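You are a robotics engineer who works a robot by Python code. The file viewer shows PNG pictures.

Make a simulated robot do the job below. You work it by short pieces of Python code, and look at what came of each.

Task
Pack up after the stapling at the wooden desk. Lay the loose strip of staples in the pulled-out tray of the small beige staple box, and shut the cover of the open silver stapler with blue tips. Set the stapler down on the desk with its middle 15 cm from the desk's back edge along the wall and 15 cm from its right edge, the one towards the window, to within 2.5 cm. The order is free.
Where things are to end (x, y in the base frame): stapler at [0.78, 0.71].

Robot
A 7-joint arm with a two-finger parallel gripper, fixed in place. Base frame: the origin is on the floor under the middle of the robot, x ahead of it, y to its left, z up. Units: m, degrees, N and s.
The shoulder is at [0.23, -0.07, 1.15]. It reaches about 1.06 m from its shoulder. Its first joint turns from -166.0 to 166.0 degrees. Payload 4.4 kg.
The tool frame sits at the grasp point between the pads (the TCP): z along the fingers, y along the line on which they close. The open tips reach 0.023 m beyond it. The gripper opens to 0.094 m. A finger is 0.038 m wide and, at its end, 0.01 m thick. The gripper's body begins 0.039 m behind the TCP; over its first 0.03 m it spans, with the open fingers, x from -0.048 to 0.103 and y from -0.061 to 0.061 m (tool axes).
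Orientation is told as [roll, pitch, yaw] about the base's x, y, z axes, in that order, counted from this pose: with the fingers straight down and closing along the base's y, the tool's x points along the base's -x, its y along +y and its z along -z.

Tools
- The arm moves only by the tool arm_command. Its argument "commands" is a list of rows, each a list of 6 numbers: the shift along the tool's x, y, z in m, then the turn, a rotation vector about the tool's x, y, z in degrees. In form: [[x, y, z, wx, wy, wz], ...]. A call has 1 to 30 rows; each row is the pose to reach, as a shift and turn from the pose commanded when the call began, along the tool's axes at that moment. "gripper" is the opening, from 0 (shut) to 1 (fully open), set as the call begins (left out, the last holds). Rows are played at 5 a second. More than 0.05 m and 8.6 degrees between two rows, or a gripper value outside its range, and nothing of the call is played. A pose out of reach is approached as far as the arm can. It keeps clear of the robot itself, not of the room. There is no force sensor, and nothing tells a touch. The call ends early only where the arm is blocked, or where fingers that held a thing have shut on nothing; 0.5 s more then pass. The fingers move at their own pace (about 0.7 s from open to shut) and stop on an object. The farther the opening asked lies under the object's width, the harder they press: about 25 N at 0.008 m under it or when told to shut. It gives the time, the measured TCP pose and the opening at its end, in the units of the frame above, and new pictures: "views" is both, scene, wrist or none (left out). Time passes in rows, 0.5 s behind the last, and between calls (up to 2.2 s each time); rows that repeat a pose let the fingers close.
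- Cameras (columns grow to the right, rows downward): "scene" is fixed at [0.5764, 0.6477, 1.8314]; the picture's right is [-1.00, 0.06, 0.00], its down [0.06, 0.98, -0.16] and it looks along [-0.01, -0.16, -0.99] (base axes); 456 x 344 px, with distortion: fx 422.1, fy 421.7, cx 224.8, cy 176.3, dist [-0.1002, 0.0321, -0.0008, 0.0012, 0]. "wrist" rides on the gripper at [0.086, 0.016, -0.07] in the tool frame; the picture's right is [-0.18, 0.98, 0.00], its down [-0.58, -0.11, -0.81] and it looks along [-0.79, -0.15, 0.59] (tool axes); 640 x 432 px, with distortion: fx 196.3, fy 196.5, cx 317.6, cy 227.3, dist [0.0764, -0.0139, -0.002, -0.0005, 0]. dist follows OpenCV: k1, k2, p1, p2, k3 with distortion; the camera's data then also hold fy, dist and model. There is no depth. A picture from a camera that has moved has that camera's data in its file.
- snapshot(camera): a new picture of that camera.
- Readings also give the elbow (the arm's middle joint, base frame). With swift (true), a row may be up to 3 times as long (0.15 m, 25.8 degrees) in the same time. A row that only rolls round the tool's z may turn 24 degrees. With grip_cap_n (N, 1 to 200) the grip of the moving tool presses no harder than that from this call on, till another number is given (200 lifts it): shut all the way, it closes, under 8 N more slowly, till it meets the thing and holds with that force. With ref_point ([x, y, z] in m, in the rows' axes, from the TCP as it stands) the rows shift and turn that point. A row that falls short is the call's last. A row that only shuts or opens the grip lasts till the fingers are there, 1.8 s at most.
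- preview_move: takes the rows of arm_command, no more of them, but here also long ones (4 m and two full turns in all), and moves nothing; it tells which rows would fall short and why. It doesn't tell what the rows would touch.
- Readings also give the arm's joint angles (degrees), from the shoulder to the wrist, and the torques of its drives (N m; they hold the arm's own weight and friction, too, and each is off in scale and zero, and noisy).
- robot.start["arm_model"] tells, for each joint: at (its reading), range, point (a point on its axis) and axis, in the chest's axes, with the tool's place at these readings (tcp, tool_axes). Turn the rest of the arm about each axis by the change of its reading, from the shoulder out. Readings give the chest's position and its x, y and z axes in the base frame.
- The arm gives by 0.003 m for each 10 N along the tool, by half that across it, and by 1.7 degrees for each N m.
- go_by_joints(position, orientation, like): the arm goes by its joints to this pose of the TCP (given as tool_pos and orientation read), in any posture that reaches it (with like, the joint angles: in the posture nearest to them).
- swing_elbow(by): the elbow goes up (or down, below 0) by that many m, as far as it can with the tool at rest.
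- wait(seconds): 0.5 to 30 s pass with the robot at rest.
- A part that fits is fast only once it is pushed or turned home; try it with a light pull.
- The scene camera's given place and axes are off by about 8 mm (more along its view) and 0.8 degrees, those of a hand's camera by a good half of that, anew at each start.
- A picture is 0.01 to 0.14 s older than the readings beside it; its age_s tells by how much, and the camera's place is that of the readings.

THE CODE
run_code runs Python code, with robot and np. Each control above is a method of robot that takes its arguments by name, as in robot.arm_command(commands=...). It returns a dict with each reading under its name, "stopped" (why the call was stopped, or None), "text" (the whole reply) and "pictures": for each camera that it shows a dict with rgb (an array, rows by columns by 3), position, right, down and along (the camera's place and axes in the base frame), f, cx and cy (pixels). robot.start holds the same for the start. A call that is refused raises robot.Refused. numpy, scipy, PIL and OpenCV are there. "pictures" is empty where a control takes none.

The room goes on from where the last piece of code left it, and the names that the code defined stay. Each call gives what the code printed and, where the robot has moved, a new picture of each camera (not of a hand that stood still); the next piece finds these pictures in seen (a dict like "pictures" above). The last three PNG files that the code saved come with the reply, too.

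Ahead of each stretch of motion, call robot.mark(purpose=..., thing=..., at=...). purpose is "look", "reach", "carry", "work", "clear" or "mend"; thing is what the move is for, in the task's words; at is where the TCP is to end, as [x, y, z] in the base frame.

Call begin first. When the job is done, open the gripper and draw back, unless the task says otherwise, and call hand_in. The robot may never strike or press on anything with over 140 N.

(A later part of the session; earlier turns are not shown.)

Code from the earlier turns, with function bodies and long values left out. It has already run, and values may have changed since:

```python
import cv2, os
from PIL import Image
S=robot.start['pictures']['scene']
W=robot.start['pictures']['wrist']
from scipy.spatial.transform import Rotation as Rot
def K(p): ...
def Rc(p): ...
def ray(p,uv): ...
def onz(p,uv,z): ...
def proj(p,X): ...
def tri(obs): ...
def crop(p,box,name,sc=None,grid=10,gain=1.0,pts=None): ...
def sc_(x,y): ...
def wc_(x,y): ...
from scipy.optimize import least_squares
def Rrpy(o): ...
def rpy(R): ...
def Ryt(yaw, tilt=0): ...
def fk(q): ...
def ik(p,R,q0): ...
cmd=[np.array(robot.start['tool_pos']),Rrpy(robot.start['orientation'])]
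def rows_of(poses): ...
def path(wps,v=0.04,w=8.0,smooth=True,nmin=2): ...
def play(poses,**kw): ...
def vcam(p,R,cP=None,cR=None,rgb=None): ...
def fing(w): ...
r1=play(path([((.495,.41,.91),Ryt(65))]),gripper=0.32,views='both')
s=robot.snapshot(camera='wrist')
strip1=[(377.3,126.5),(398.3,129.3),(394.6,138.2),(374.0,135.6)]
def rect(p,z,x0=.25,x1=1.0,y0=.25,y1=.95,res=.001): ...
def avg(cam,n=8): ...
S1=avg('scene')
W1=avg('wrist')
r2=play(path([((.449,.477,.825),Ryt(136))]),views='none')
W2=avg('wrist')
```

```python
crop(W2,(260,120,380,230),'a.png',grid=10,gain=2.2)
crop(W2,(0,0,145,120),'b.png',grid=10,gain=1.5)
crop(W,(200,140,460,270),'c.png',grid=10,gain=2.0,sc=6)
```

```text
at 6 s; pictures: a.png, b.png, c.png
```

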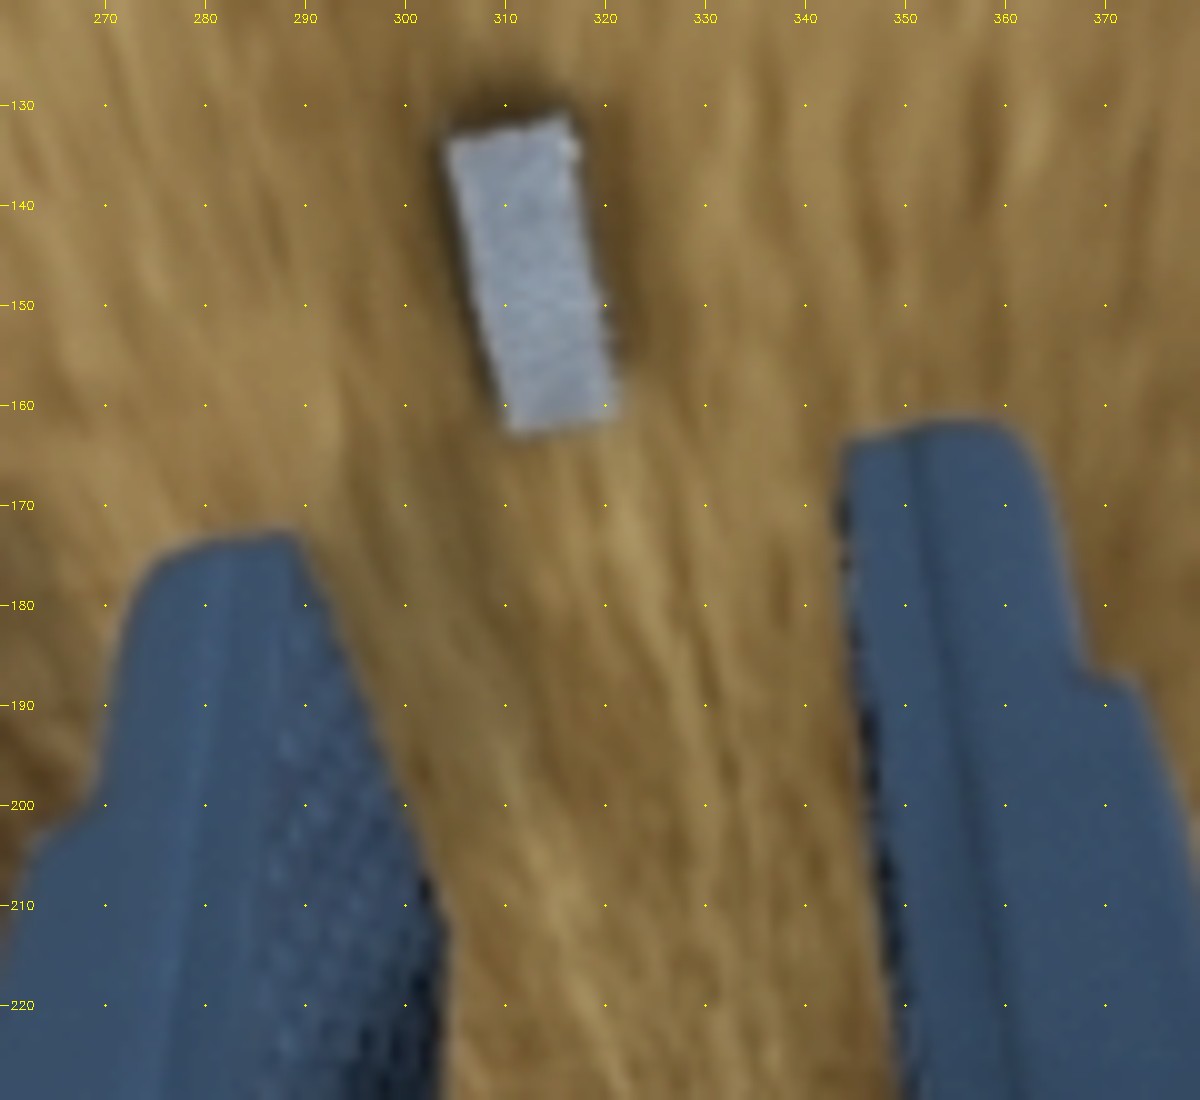

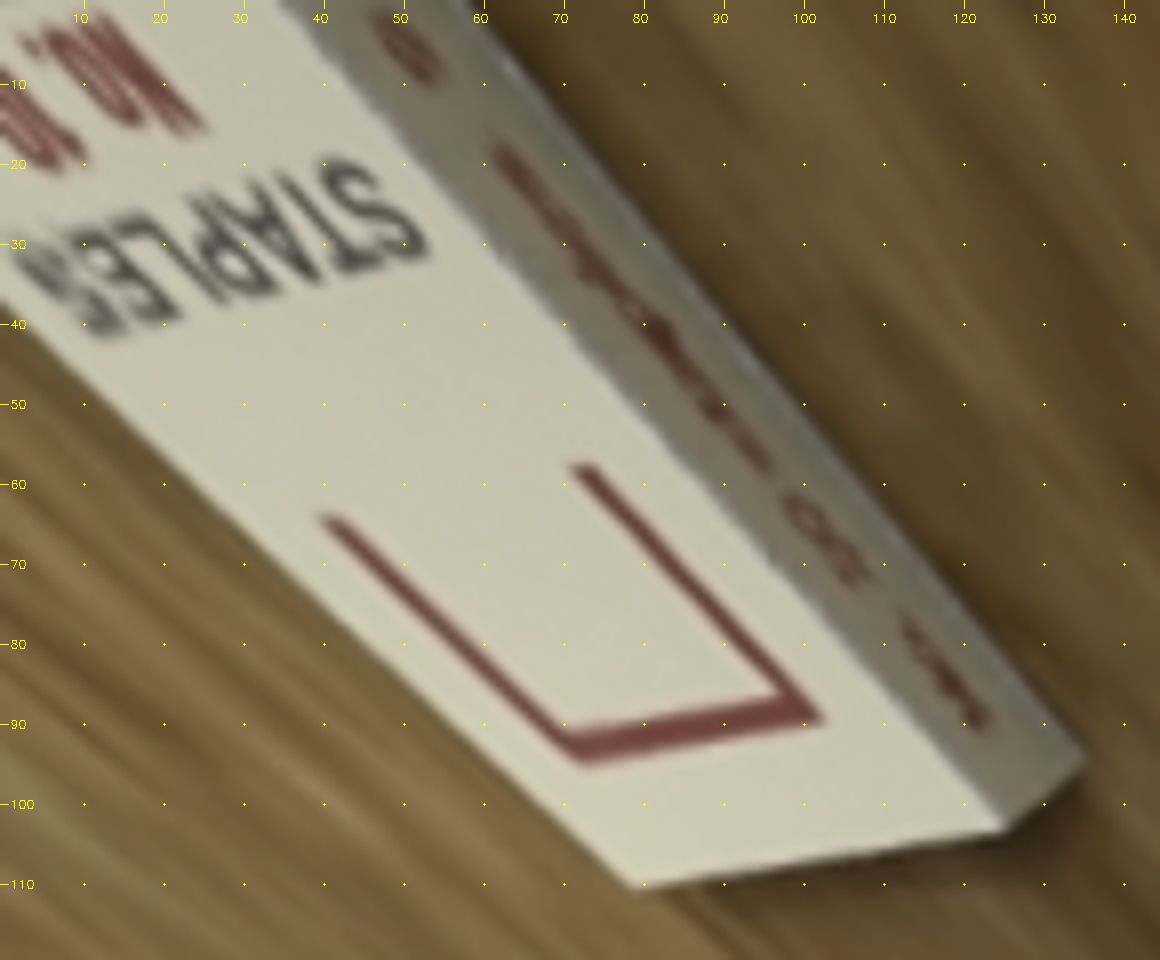

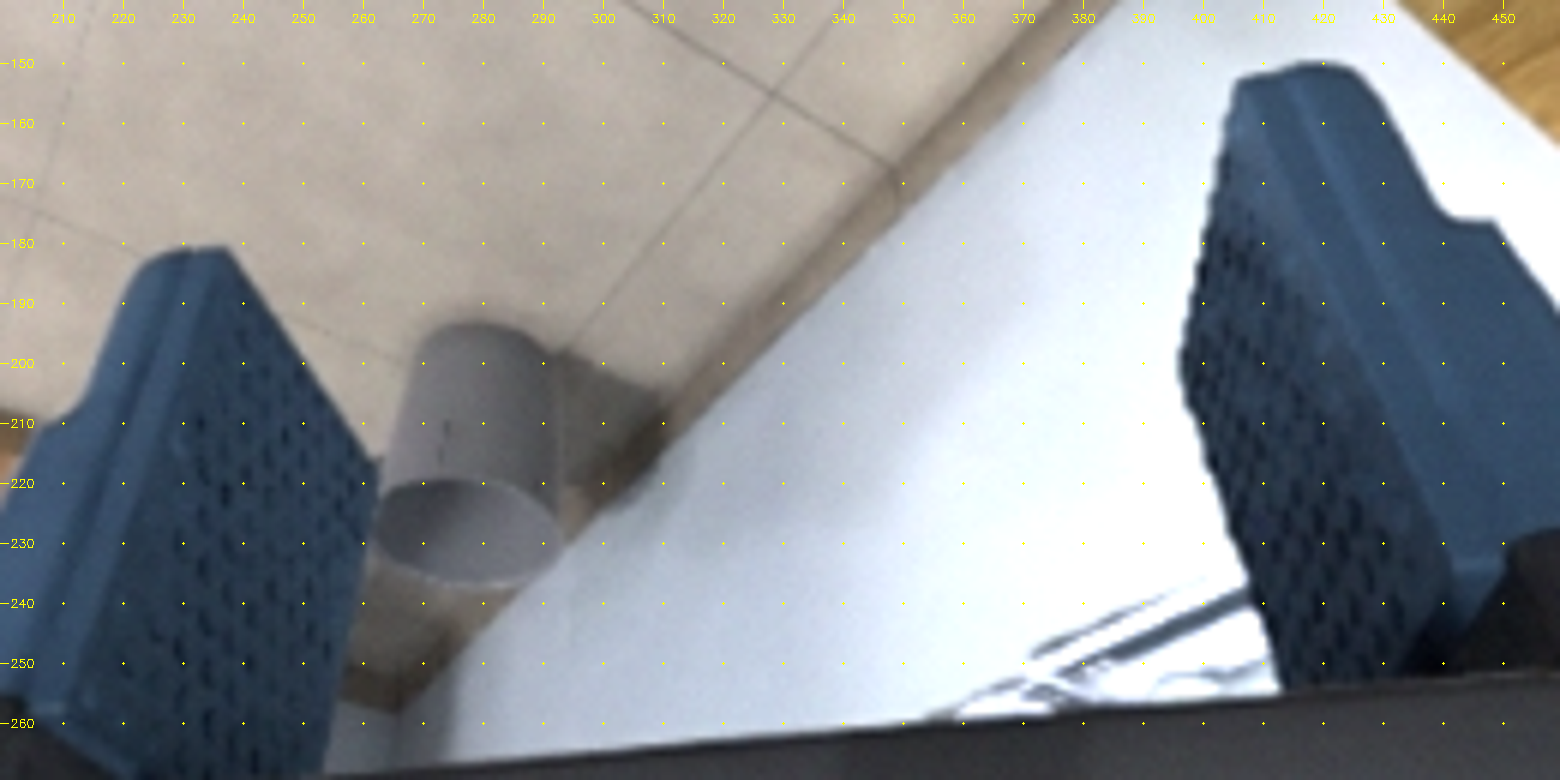

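```python
from scipy.ndimage import gaussian_filter
from scipy.sparse import lil_matrix
views={'W':(W,robot.start),'W1':(W1,r1),'W2':(W2,r2)}
for k,(p,r) in views.items():
    Rt=Rrpy(r['orientation']);print(k,Rt.T@(p['position']-r['tool_pos']),(Rt.T@Rc(p)).T.ravel())
def woodmask(rgb):
    a=gaussian_filter(rgb.astype(float),(1,1,0));r,g,b=a[...,0],a[...,1],a[...,2]
    return (r>1.28*b)&(g>1.12*b)&(r>20)&(r<1.6*g)
def hp(rgb,m,s1,s2=7):
    g=np.log(rgb.astype(float).mean(2)+5);m=m.astype(float)
    f=lambda s:gaussian_filter(g*m,s)/(gaussian_filter(m,s)+1e-6)
    return ((f(s1)-f(s2))*m).astype('f')
def matches(pa,pb,z,srch=14,h=20,step=24,s1=1.3,thr=.6,ext=(.15,1.0,.25,1.0)):
    A,ua,va=rect(pa,z,*ext);B,ub,vb=rect(pb,z,*ext)
    def good(I,u,v):
        m=cv2.erode(woodmask(I).astype(np.uint8),np.ones((7,7)))>0
        J=np.stack([np.stack(np.gradient(u),-1),np.stack(np.gradient(v),-1)],-2)
        sv=np.linalg.svd(J[::4,::4],compute_uv=False)[...,1];sv=cv2.resize(sv,(u.shape[1],u.shape[0]))
        return m&(sv>0.22)
    ma,mb=good(A,ua,va),good(B,ub,vb);a,b=hp(A,ma,s1),hp(B,mb,s1);out=[]
    for y in range(h+srch,A.shape[0]-h-srch,step):
        for x in range(h+srch,A.shape[1]-h-srch,step):
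            if ma[y-h:y+h+1,x-h:x+h+1].mean()<.97 or mb[y-h:y+h+1,x-h:x+h+1].mean()<.97: continue
            c=cv2.matchTemplate(b[y-h-srch:y+h+srch+1,x-h-srch:x+h+srch+1],a[y-h:y+h+1,x-h:x+h+1],cv2.TM_CCOEFF_NORMED)
            j,i=np.unravel_index(c.argmax(),c.shape)
            if c[j,i]<thr or min(i,j)<1 or max(i,j)>2*srch-1: continue
            g=np.array([c[j,i+1]-c[j,i-1],c[j+1,i]-c[j-1,i]])/2
            xy=(c[j+1,i+1]+c[j-1,i-1]-c[j+1,i-1]-c[j-1,i+1])/4
            H=np.array([[c[j,i+1]+c[j,i-1]-2*c[j,i],xy],[xy,c[j+1,i]+c[j-1,i]-2*c[j,i]]])
            if np.linalg.eigvalsh(H).max()>-.004: continue
            d=-np.linalg.solve(H,g)
            if abs(d).max()>1.5: continue
            X,Y=x+i-srch+d[0],y+j-srch+d[1]
            g2=lambda M:float(cv2.getRectSubPix(M,(1,1),(float(X),float(Y)))[0,0])
            out.append((ua[y,x],va[y,x],g2(ub),g2(vb),X-x,Y-y,c[j,i]))
    return np.array(out).reshape(-1,7)
def rays(p,uv):
    x=cv2.undistortPointsIter(np.array(uv,float).reshape(-1,1,2),K(p),np.array(p['dist']),None,None,(3,50,1e-9))[:,0]
    return np.c_[x,np.ones(len(x))]@Rc(p).T
def onzs(p,uv,z):
    d=rays(p,uv);return p['position']+d*((z-p['position'][2])/d[:,2])[:,None]
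def mk(p,pos,M):
    d=dict(p);d.update(position=pos,right=M[:,0],down=M[:,1],along=M[:,2]);return d
rv=lambda v:Rot.from_rotvec(np.radians(v)).as_matrix()
camP0=np.mean([Rrpy(r['orientation']).T@(p['position']-r['tool_pos']) for p,r in views.values()],0)
camR0=Rot.from_matrix([Rrpy(r['orientation']).T@Rc(p) for p,r in views.values()]).mean().as_matrix()
Sref=dict(S1)
def cams(x):
    cP=camP0+x[0:3]/1000;cR=rv(x[3:6])@camR0
    C={'S':mk(Sref,S['position']+x[6:9]/1000,rv(x[9:12])@Rc(S)),'T':mk(W,cP,cR)}
    for i,(k,(p,r)) in enumerate(views.items()):
        e=x[15+6*i:21+6*i];Rt=rv(e[3:])@Rrpy(r['orientation']);Pt=np.array(r['tool_pos'])+e[:3]/1000
        C[k]=mk(p,Pt+Rt@cP,Rt@cR);C[k]['tp']=Pt;C[k]['tR']=Rt
    return C
FO=[(.0939,-1,1,(237.5,180.5)),(.0939,-1,-1,(262.5,217)),(.0939,1,1,(405.3,152.8)),(.0939,1,-1,(395.7,200.5)),(.0297,-1,1,(289,172.3)),(.0297,-1,-1,(304.8,212)),(.0297,1,1,(343.6,163.5))]
PT=[[('W1',(377.3,126.5)),('W2',(316.7,131.2))],[('W1',(398.3,129.3)),('W2',(321.3,161.5))],[('W1',(394.6,138.2)),('W2',(310,163.3))],[('W1',(374,135.6)),('W2',(304,133.3))],
 [('W1',(325.7,196)),('W2',(125.3,103.3)),('S',sc_(402,338))],[('W1',(322,209.6)),('W2',(79,111)),('S',sc_(332,411))],
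 [('W',wc_(205,457)),('W1',(255.5,188)),('S',sc_(153,118))],[('W',wc_(270,541)),('W1',(256.7,201.5)),('S',sc_(86,186))]]
def res(x,M,parts=False):
    C=cams(x);z=.76+x[12]/1000;R=[]
    for (a,b),m in M.items():
        if len(m): R.append(((proj(C[b],onzs(C[a],m[:,:2],z))-m[:,2:4])/.5).ravel())
    R.append(np.concatenate([(proj(C['T'],[sx*(.018+x[13]/1000),sy*w/2,.023+x[14]/1000])[0]-uv)/.6 for w,sy,sx,uv in FO]))
    rr=[]
    for o in PT:
        X,_=tri([(C[k],u) for k,u in o]);rr+=[(proj(C[k],X)[0]-u)/.6 for k,u in o]
    R.append(np.concatenate(rr))
    sig=np.r_[[3]*3,[.35]*3,5,5,10,[.5]*3,100,1.5,.5,np.tile([1,1,1,.12,.12,.12],len(views))]
    R.append(x/sig)
    return R if parts else np.concatenate(R)
def solve(x,pairs,srch=5):
    C=cams(x);M={(a,b):matches(C[a],C[b],.76+x[12]/1000,srch=srch) for a,b in pairs}
    s=least_squares(res,x,args=(M,),loss='soft_l1',f_scale=1.5,diff_step=None,x_scale=1.0)
    sd=np.sqrt(np.diag(np.linalg.inv(s.jac.T@s.jac)))
    print({k:len(m) for k,m in M.items()},[round(float(np.median(abs(r))),2) for r in res(s.x,M,True)])
    print('wrist',s.x[:6].round(2),sd[:6].round(2),'\nscene',s.x[6:12].round(2),'\nz',s.x[12:15].round(2),sd[12:15].round(2),'\n',s.x[15:].reshape(-1,6).round(2))
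    return s.x,M
pairs=[('W','S'),('W1','S'),('W2','S'),('W2','W1'),('W1','W')]
X=np.zeros(15+18);X,M=solve(X,pairs,16);X,M=solve(X,pairs,5)
C=cams(X)
for o in PT: print(tri([(C[k],u) for k,u in o]))
```

```text
W [ 0.0859  0.0168 -0.0696] [-0.1836  0.983   0.0003 -0.5803 -0.1081 -0.8072 -0.7934 -0.1484  0.5903]
W1 [ 0.0849  0.0162 -0.0706] [-0.1855  0.9826  0.0008 -0.5824 -0.1093 -0.8055 -0.7915 -0.1499  0.5925]
W2 [ 0.0866  0.0154 -0.068 ] [-0.1842  0.9829  0.0008 -0.5796 -0.108  -0.8077 -0.7938 -0.1493  0.5896]
{('W', 'S'): 90, ('W1', 'S'): 77, ('W2', 'S'): 48, ('W2', 'W1'): 9, ('W1', 'W'): 9} [0.11, 0.11, 0.16, 0.11, 0.08, 0.31, 0.23, 0.38]
wrist [ 1.03 -2.52  0.85 -0.2  -0.43  0.03] [0.37 0.38 0.62 0.09 0.09 0.18] 
scene [  1.1    1.2  -10.95   0.45  -0.18   0.17] 
z [-11.22  -0.23  -0.04] [1.92 0.21 0.49] 
 [[-0.7   1.39  0.29  0.1  -0.02  0.05]
 [-0.52 -0.87  0.66 -0.08 -0.01  0.01]
 [ 1.56 -0.32 -0.94  0.07  0.04 -0.05]]
{('W', 'S'): 97, ('W1', 'S'): 109, ('W2', 'S'): 80, ('W2', 'W1'): 14, ('W1', 'W'): 14} [0.04, 0.04, 0.06, 0.09, 0.1, 0.33, 0.23, 0.4]
wrist [ 1.1  -2.55  0.89 -0.21 -0.47  0.02] [0.37 0.38 0.62 0.08 0.09 0.18] 
scene [ 0.85  0.32 -9.57  0.52 -0.2   0.18] 
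z [-11.45  -0.22  -0.04] [1.88 0.21 0.49] 
 [[-0.79  1.45  0.3   0.09 -0.02  0.03]
 [-0.5  -0.87  0.7  -0.11  0.    0.02]
 [ 1.75 -0.31 -1.02  0.09  0.05 -0.04]]
(array([0.4583, 0.4688, 0.7542]), [0.0, 0.0])
(array([0.4404, 0.4873, 0.7528]), [0.0004, 0.0004])
(array([0.4471, 0.4947, 0.753 ]), [0.0, 0.0])
(array([0.4652, 0.4752, 0.7556]), [0.0004, 0.0004])
(array([0.5617, 0.5215, 0.7595]), [0.0005, 0.0006, 0.0008])
(array([0.5843, 0.5438, 0.7596]), [0.0001, 0.0001, 0.0001])
(array([0.6363, 0.4467, 0.76  ]), [0.0006, 0.0006, 0.0001])
(array([0.6584, 0.4678, 0.7594]), [0.0005, 0.0001, 0.0006])
at 6 s; pictures: none, as the robot has not moved
```

```python
def fuse(p,r):
    Ra=Rrpy(r['orientation']);Rb=Rc(p)@camR0.T;R=Rot.from_matrix([Ra,Rb]).mean().as_matrix()
    pb=p['position']-Rb@camP0
    print(' reading',r['tool_pos'],r['orientation'],'camera',pb,rpy(Rb).round(2),'fk',fk(r['joint angles'])[0])
    return dict(tool_pos=(np.array(r['tool_pos'])+pb)/2,orientation=rpy(R))
views={k:(p,fuse(p,r)) for k,(p,r) in views.items()}
X,M=solve(X,pairs,5);C=cams(X);ZD=.76+X[12]/1000
for k,i in(('W1',0),('W2',1)):
    q=np.array([onz(C[k],o[i][1],ZD+.005) for o in PT[:4]]);print(k,q.mean(0),np.linalg.norm(q[1]-q[0]),np.linalg.norm(q[2]-q[1]),np.degrees(np.arctan2(*(q[1]-q[0]+q[2]-q[3])[[1,0]])))
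stripc=q.mean(0)
print(ZD,C['W2']['tp'],rpy(C['W2']['tR']),C['W2']['tp'][2]-ZD)
```

```text
reading [0.5784, 0.2642, 1.0297] [0.0, 0.1, -0.1] camera [0.5784 0.2649 1.0299] [ 0.01  0.06 -0.05] fk [0.5767 0.2638 1.0313]
 reading [0.4948, 0.4085, 0.9079] [-0.1, -0.1, 65.3] camera [0.4951 0.4092 0.9089] [-0.09  0.02 65.24] fk [0.4924 0.4072 0.9095]
 reading [0.4479, 0.4768, 0.8275] [0.1, 0.2, 136.1] camera [0.4489 0.4768 0.8262] [  0.08   0.12 136.11] fk [0.4469 0.4762 0.8277]
{('W', 'S'): 98, ('W1', 'S'): 109, ('W2', 'S'): 79, ('W2', 'W1'): 14, ('W1', 'W'): 14} [0.04, 0.04, 0.07, 0.08, 0.11, 0.3, 0.23, 0.38]
wrist [ 1.08 -2.54  0.91 -0.2  -0.47  0.02] [0.37 0.37 0.62 0.08 0.09 0.18] 
scene [ 0.91  0.81 -8.77  0.52 -0.21  0.18] 
z [-11.69  -0.22  -0.04] [1.71 0.21 0.49] 
 [[-0.68  1.23  0.32  0.08 -0.01  0.01]
 [-0.5  -1.05  0.26 -0.07 -0.02  0.05]
 [ 1.48 -0.12 -0.51  0.06  0.04 -0.05]]
W1 [0.4529 0.482  0.7533] 0.0247518173596589 0.010318616551431539 136.25152479040457
W2 [0.4529 0.4819 0.7533] 0.025472874160997208 0.009658296839444315 133.6093048463783
0.7483149396250048 [0.4499 0.4767 0.8264] [  0.0756   0.087  136.0612] 0.07804101344470527
at 6 s; pictures: none, as the robot has not moved
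```

```python
g=cmd[0]+np.array([.003,.0052,-.0535])
robot.mark(purpose="reach",thing="loose strip of staples",at=g.tolist())
r3=play(path([(g,Ryt(135))],v=.02),views='none')
W3=avg('wrist')
crop(W3,(260,130,380,240),'a.png',grid=10,gain=2.2)
def addview(k,p,r,prs):
    global X,M,C,ZD
    views[k]=(p,fuse(p,r));X=np.r_[X,np.zeros(6)];pairs.extend((k,b) for b in prs)
    X,M=solve(X,pairs,6);C=cams(X);ZD=.76+X[12]/1000
    print('ZD',ZD,'tcp',C[k]['tp'],rpy(C[k]['tR']),'above',C[k]['tp'][2]-ZD,'tcp-cmd',C[k]['tp']-cmd[0])
addview('W3',W3,r3,['S','W2','W1'])
```

```text
n 5 stopped None t 7.2 pos [0.4516, 0.4819, 0.773] ori [0.1, -0.2, 135.1] w 0.0297 
 cmd [0.452  0.4822 0.7715] [  0.   0. 135.] 
 q [-53.1, 64.1, 19.6, 101.1, -48.7, 23.5, -27.0] 
 tau [-4.44, -32.09, 4.93, -4.99, 0.33, 0.43, 0.28]
 reading [0.4516, 0.4819, 0.773] [0.1, -0.2, 135.1] camera [0.4531 0.4814 0.773 ] [ -0.01  -0.07 134.99] fk [0.4504 0.4799 0.7742]
{('W', 'S'): 97, ('W1', 'S'): 110, ('W2', 'S'): 80, ('W2', 'W1'): 15, ('W1', 'W'): 13, ('W3', 'S'): 33, ('W3', 'W2'): 33, ('W3', 'W1'): 1} [0.04, 0.04, 0.06, 0.11, 0.1, 0.07, 0.2, 0.21, 0.4, 0.23, 0.4]
wrist [ 1.2  -2.61  0.84 -0.21 -0.48 -0.02] [0.36 0.36 0.61 0.07 0.08 0.18] 
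scene [ 1.    0.81 -7.77  0.55 -0.18  0.2 ] 
z [-11.82  -0.19  -0.04] [1.31 0.21 0.49] 
 [[-0.95  1.37  0.29  0.09  0.   -0.01]
 [-0.97 -0.78  0.25 -0.07 -0.01  0.04]
 [ 0.9   0.19 -0.58  0.06  0.04 -0.07]
 [ 0.95 -0.58  0.08  0.02  0.01  0.05]]
ZD 0.7481779419256588 tcp [0.4533 0.4811 0.7731] [  0.0386  -0.1513 135.0964] above 0.02492205156168692 tcp-cmd [ 0.0013 -0.0011  0.0016]
at 7 s; pictures: scene, wrist, a.png
```

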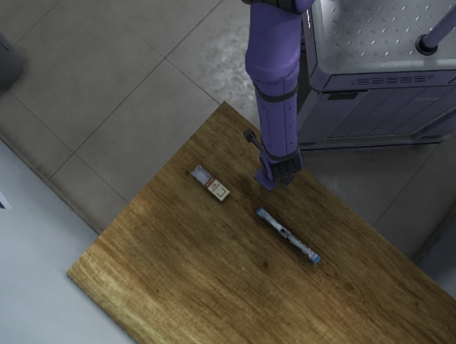

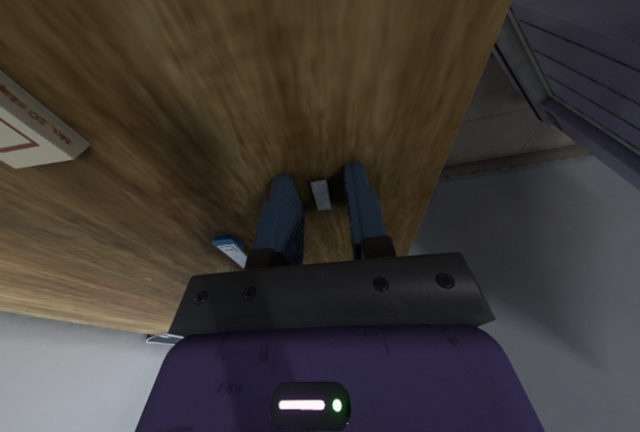

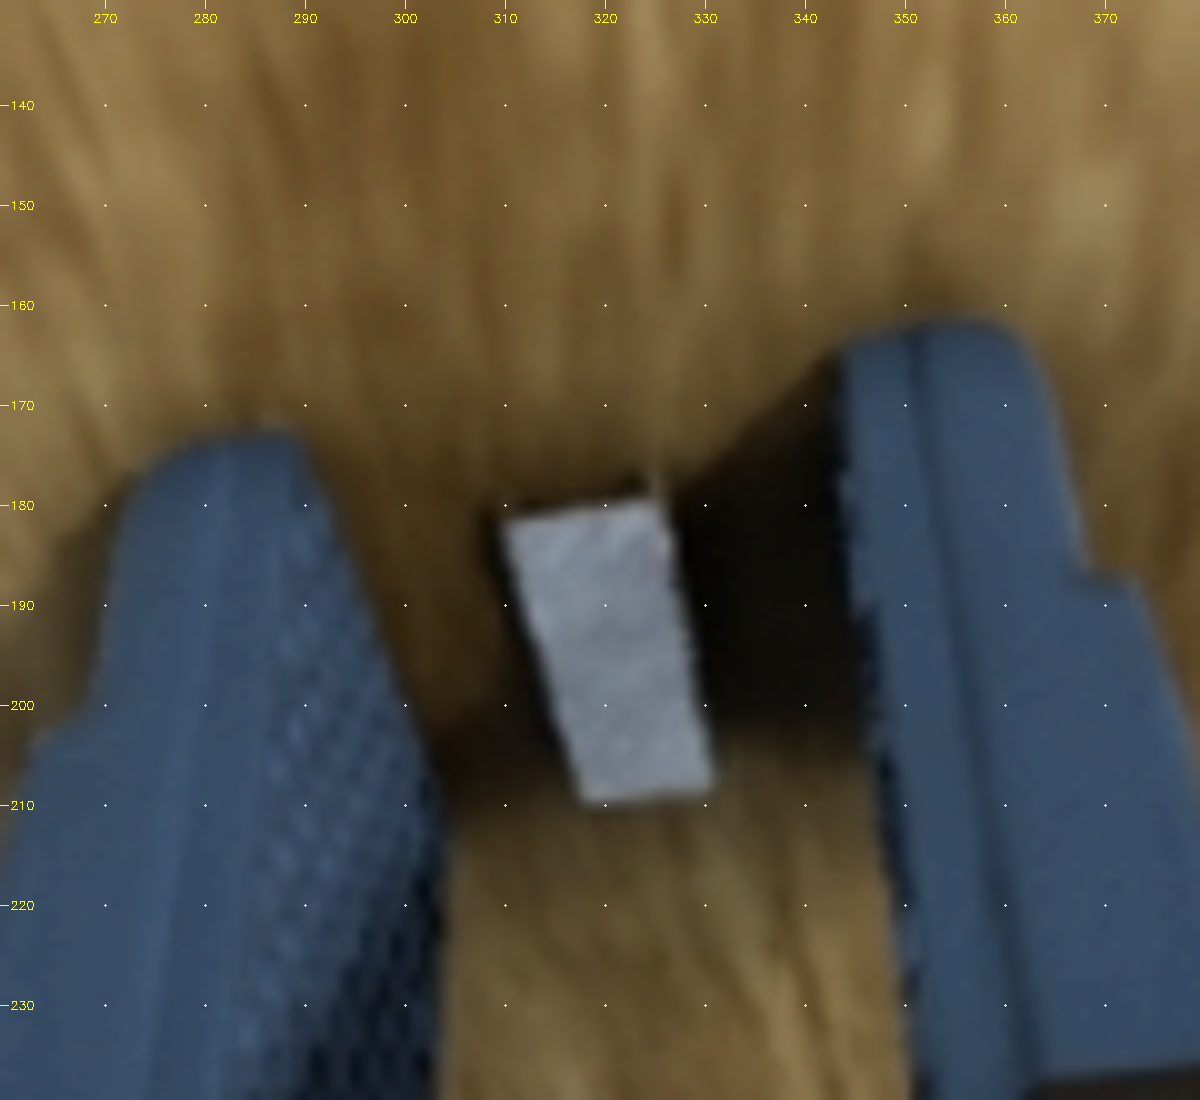

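```python
s3=[(325.5,179.2),(331,208.5),(317.8,210),(309.7,181.5)]
for o,u in zip(PT[:4],s3):
    o.append(('W3',u));Xp,e=tri([(C[k],v) for k,v in o]);print(Xp,C['W3']['tR'].T@(Xp-C['W3']['tp']),e)
robot.mark(purpose="reach",thing="loose strip of staples",at=cmd[0].tolist())
r4=play([(cmd[0],cmd[1])],gripper=0,grip_cap_n=6,views='wrist')
W4=avg('wrist',4)
crop(W4,(260,130,380,240),'a.png',grid=10,gain=2.2)
zt=ZD+.0115
tray=np.array([onz(C['W'],wc_(*u),zt) for u in((205,457),(270,541),(511,328),(446,222))]);print(tray,tray.mean(0))
print(np.array([onz(C['S'],sc_(*u),zt) for u in((153,118),(86,186),(193,281),(261,211))]))
```

```text
[0.4579 0.47   0.7527] [0.0112 0.0046 0.0203] [0.0001, 0.0003, 0.0002]
[0.4401 0.4879 0.7528] [-0.0142  0.0045  0.0203] [0.0006, 0.0003, 0.0003]
[0.4466 0.4952 0.7526] [-0.0147 -0.0052  0.0205] [0.0002, 0.0001, 0.0003]
[0.4648 0.4766 0.7533] [ 0.0113 -0.0049  0.0197] [0.0007, 0.0004, 0.0005]
n 1 stopped None t 9.0 pos [0.4513, 0.4824, 0.7729] ori [0.0, 0.0, 135.0] w 0.0092 
 cmd [0.452  0.4822 0.7715] [  0.   0. 135.] 
 q [-53.2, 64.1, 19.6, 101.0, -48.6, 23.8, -26.9] 
 tau [-3.73, -32.83, 4.31, -3.9, 0.18, 0.65, 0.28]
[[0.636  0.4467 0.7597]
 [0.6576 0.4683 0.7597]
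 [0.6259 0.5014 0.7597]
 [0.6044 0.4791 0.7597]] [0.631  0.4739 0.7597]
[[0.6364 0.4473 0.7597]
 [0.6588 0.4682 0.7597]
 [0.6261 0.5007 0.7597]
 [0.6033 0.4794 0.7597]]
at 9 s; pictures: scene, wrist, a.png
```

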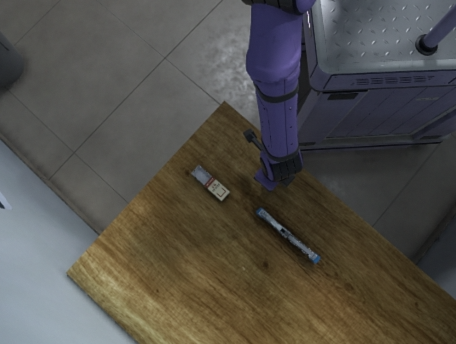

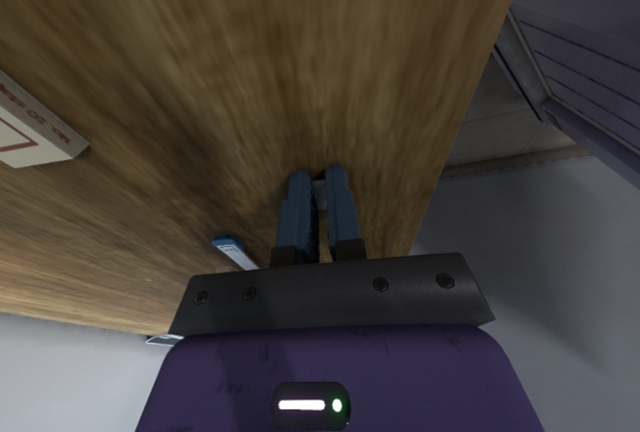

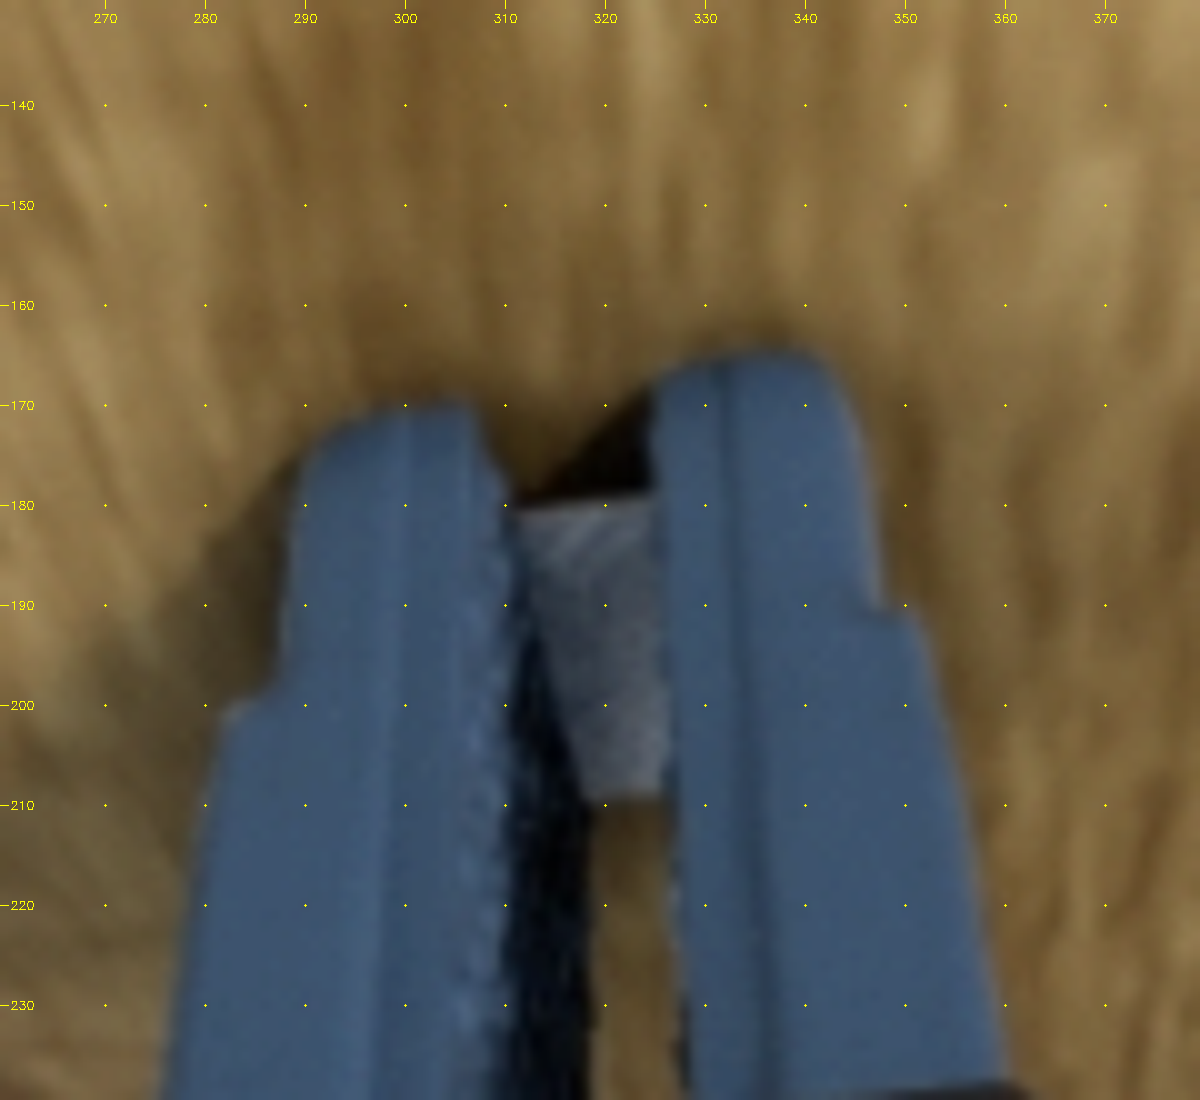

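```python
g=np.array([.6313,.4733,.7845]);p0=cmd[0].copy()
robot.mark(purpose="carry",thing="loose strip of staples",at=g.tolist())
R=Ryt(134.5)
r5=play(path([(p0+[.003,0,.022],R),(p0*.5+g*.5+[0,0,.045],R),(g+[-.006,0,.02],R),(g,R)],v=.028),views='none')
W5=avg('wrist')
addview('W5',W5,r5,['S','W2','W1','W'])
crop(W5,(260,130,380,250),'a.png',grid=10,gain=1.8)
crop(W5,(340,180,460,280),'b.png',grid=10,gain=1.4)
```

```text
n 10 stopped None t 11.4 pos [0.6319, 0.4706, 0.7849] ori [0.2, 0.0, 134.5] w 0.0092 
 cmd [0.6313 0.4733 0.7845] [  0.    0.  134.5] 
 q [-36.3, 68.9, 26.2, 86.6, -45.1, 35.5, -48.9] 
 tau [-3.51, -37.91, 6.16, -6.37, 0.1, 0.62, 0.25]
 reading [0.6319, 0.4706, 0.7849] [0.2, 0.0, 134.5] camera [0.6313 0.4725 0.7851] [  0.21   0.08 134.5 ] fk [0.629  0.4713 0.7868]
{('W', 'S'): 98, ('W1', 'S'): 111, ('W2', 'S'): 79, ('W2', 'W1'): 14, ('W1', 'W'): 14, ('W3', 'S'): 34, ('W3', 'W2'): 33, ('W3', 'W1'): 2, ('W5', 'S'): 76, ('W5', 'W2'): 6, ('W5', 'W1'): 26, ('W5', 'W'): 49} [0.04, 0.04, 0.06, 0.11, 0.12, 0.05, 0.16, 0.08, 0.05, 0.1, 0.05, 0.11, 0.48, 0.31, 0.39]
wrist [ 1.26 -2.57  0.84 -0.22 -0.5   0.02] [0.35 0.34 0.61 0.06 0.07 0.17] 
scene [  0.89  -0.05 -10.15   0.54  -0.17   0.17] 
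z [-11.15  -0.18  -0.04] [1.02 0.21 0.49] 
 [[-1.29  1.35  0.01  0.07  0.02 -0.01]
 [-1.05 -0.91  0.17 -0.08 -0.01  0.05]
 [ 0.74 -0.11 -0.41  0.06  0.03 -0.05]
 [ 0.71 -0.82  0.44  0.01 -0.01  0.05]
 [ 0.53  0.66 -0.13  0.01  0.05 -0.03]]
ZD 0.7488539776813047 tcp [0.6321 0.4722 0.7849] [  0.2334  -0.0012 134.4741] above 0.035997172642886266 tcp-cmd [ 0.0008 -0.0011  0.0004]
at 11 s; pictures: scene, wrist, a.png, b.png
```

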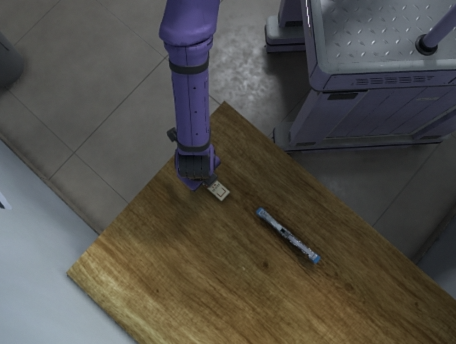

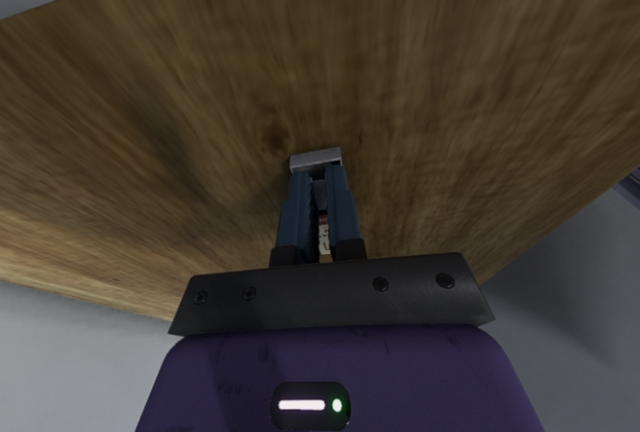

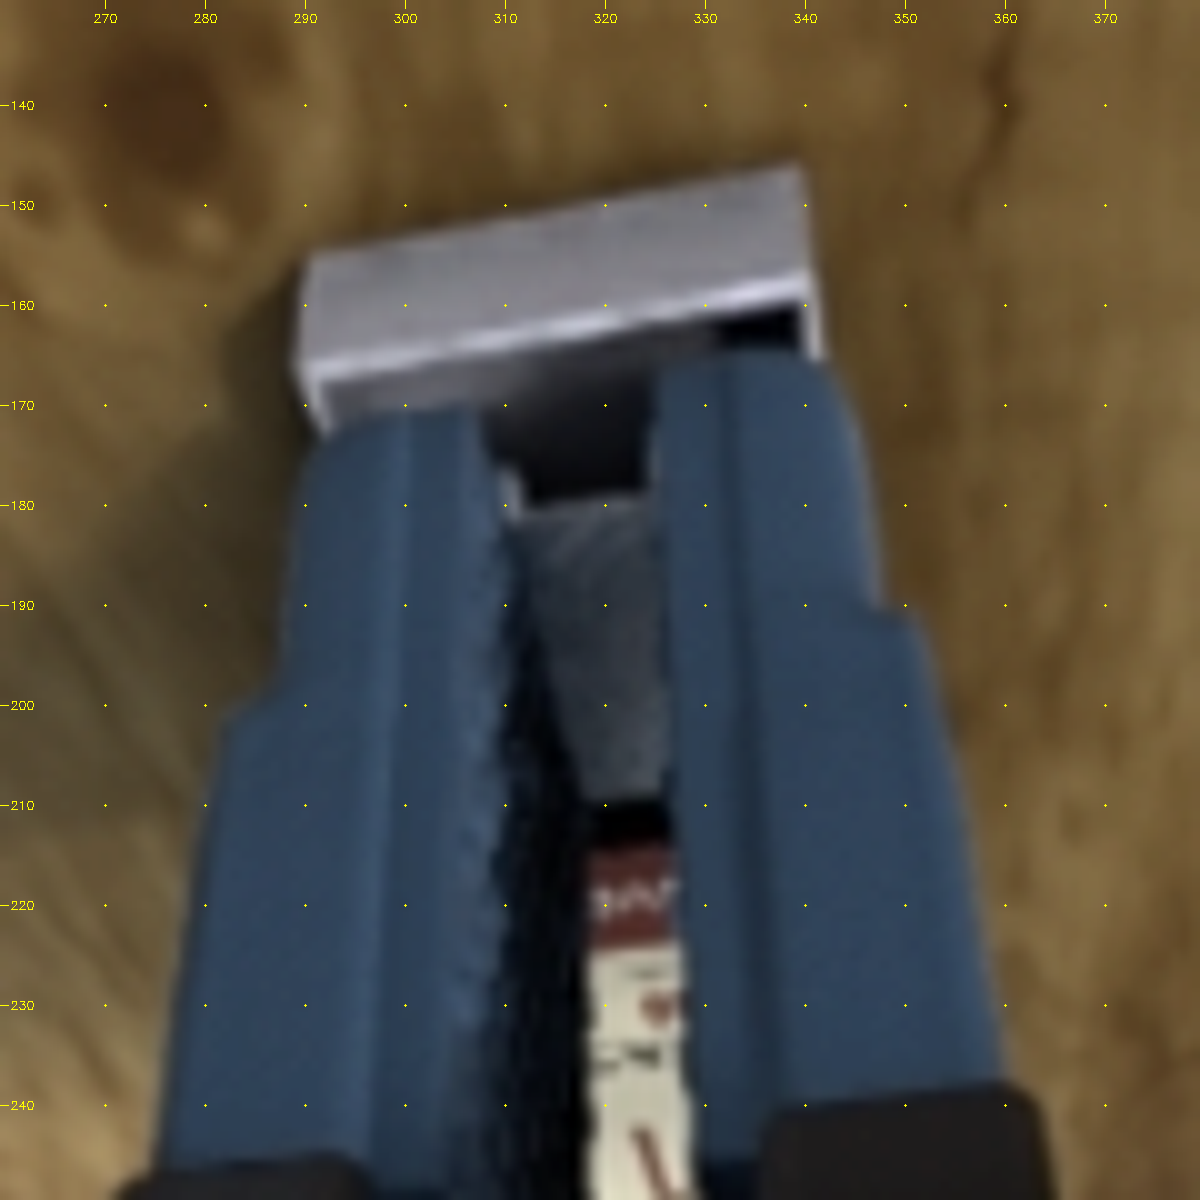

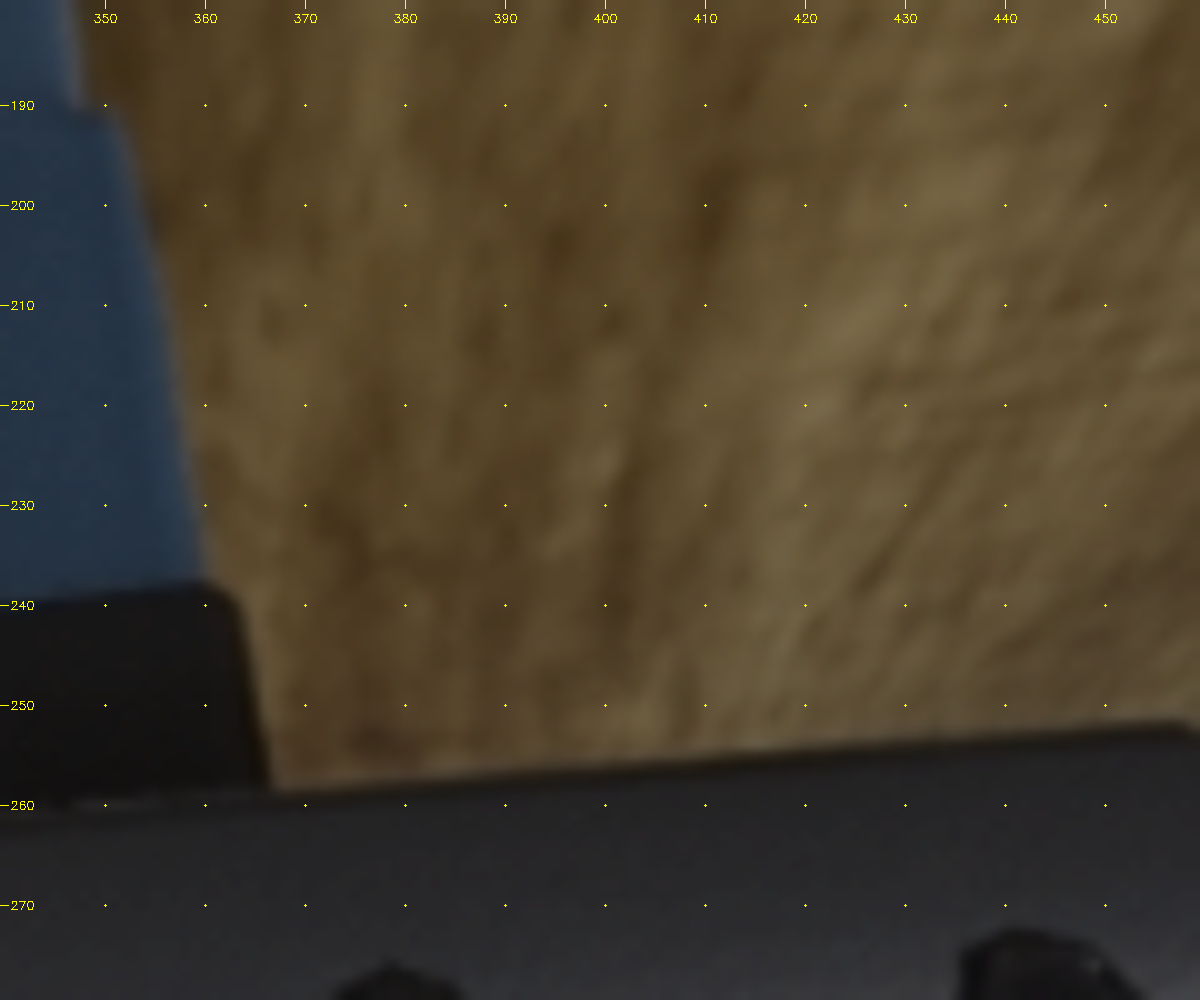

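```python
c=C['W5']
for u in((289,165.5),(341,156.5),(322.5,214)): print(c['tR'].T@(onz(c,u,ZD+.0112)-c['tp']))
robot.mark(purpose="clear",thing="loose strip of staples",at=cmd[0].tolist())
r6=play([(cmd[0],cmd[1])],gripper=0.18,views='none')
W6=avg('wrist',4)
crop(W6,(260,130,380,250),'a.png',grid=10,gain=2.5)
S5=avg('scene',16)
crop(S5,(248,200,328,272),'b.png',grid=5,gain=1.6,sc=16)
crop(W2,(210,180,270,250),'c.png',grid=5,gain=1.3,sc=16)
```

```text
[ 0.021  -0.0147  0.0247]
[0.0212 0.0145 0.0249]
[-0.0245 -0.0032  0.0248]
n 1 stopped None t 12.0 pos [0.6316, 0.4702, 0.7848] ori [0.3, 0.0, 134.5] w 0.0172 
 cmd [0.6313 0.4733 0.7845] [  0.    0.  134.5] 
 q [-36.3, 68.9, 26.2, 86.6, -45.1, 35.5, -48.9] 
 tau [-3.39, -37.32, 6.6, -6.32, 0.2, 0.7, 0.23]
at 12 s; pictures: scene, wrist, a.png, b.png, c.png
```

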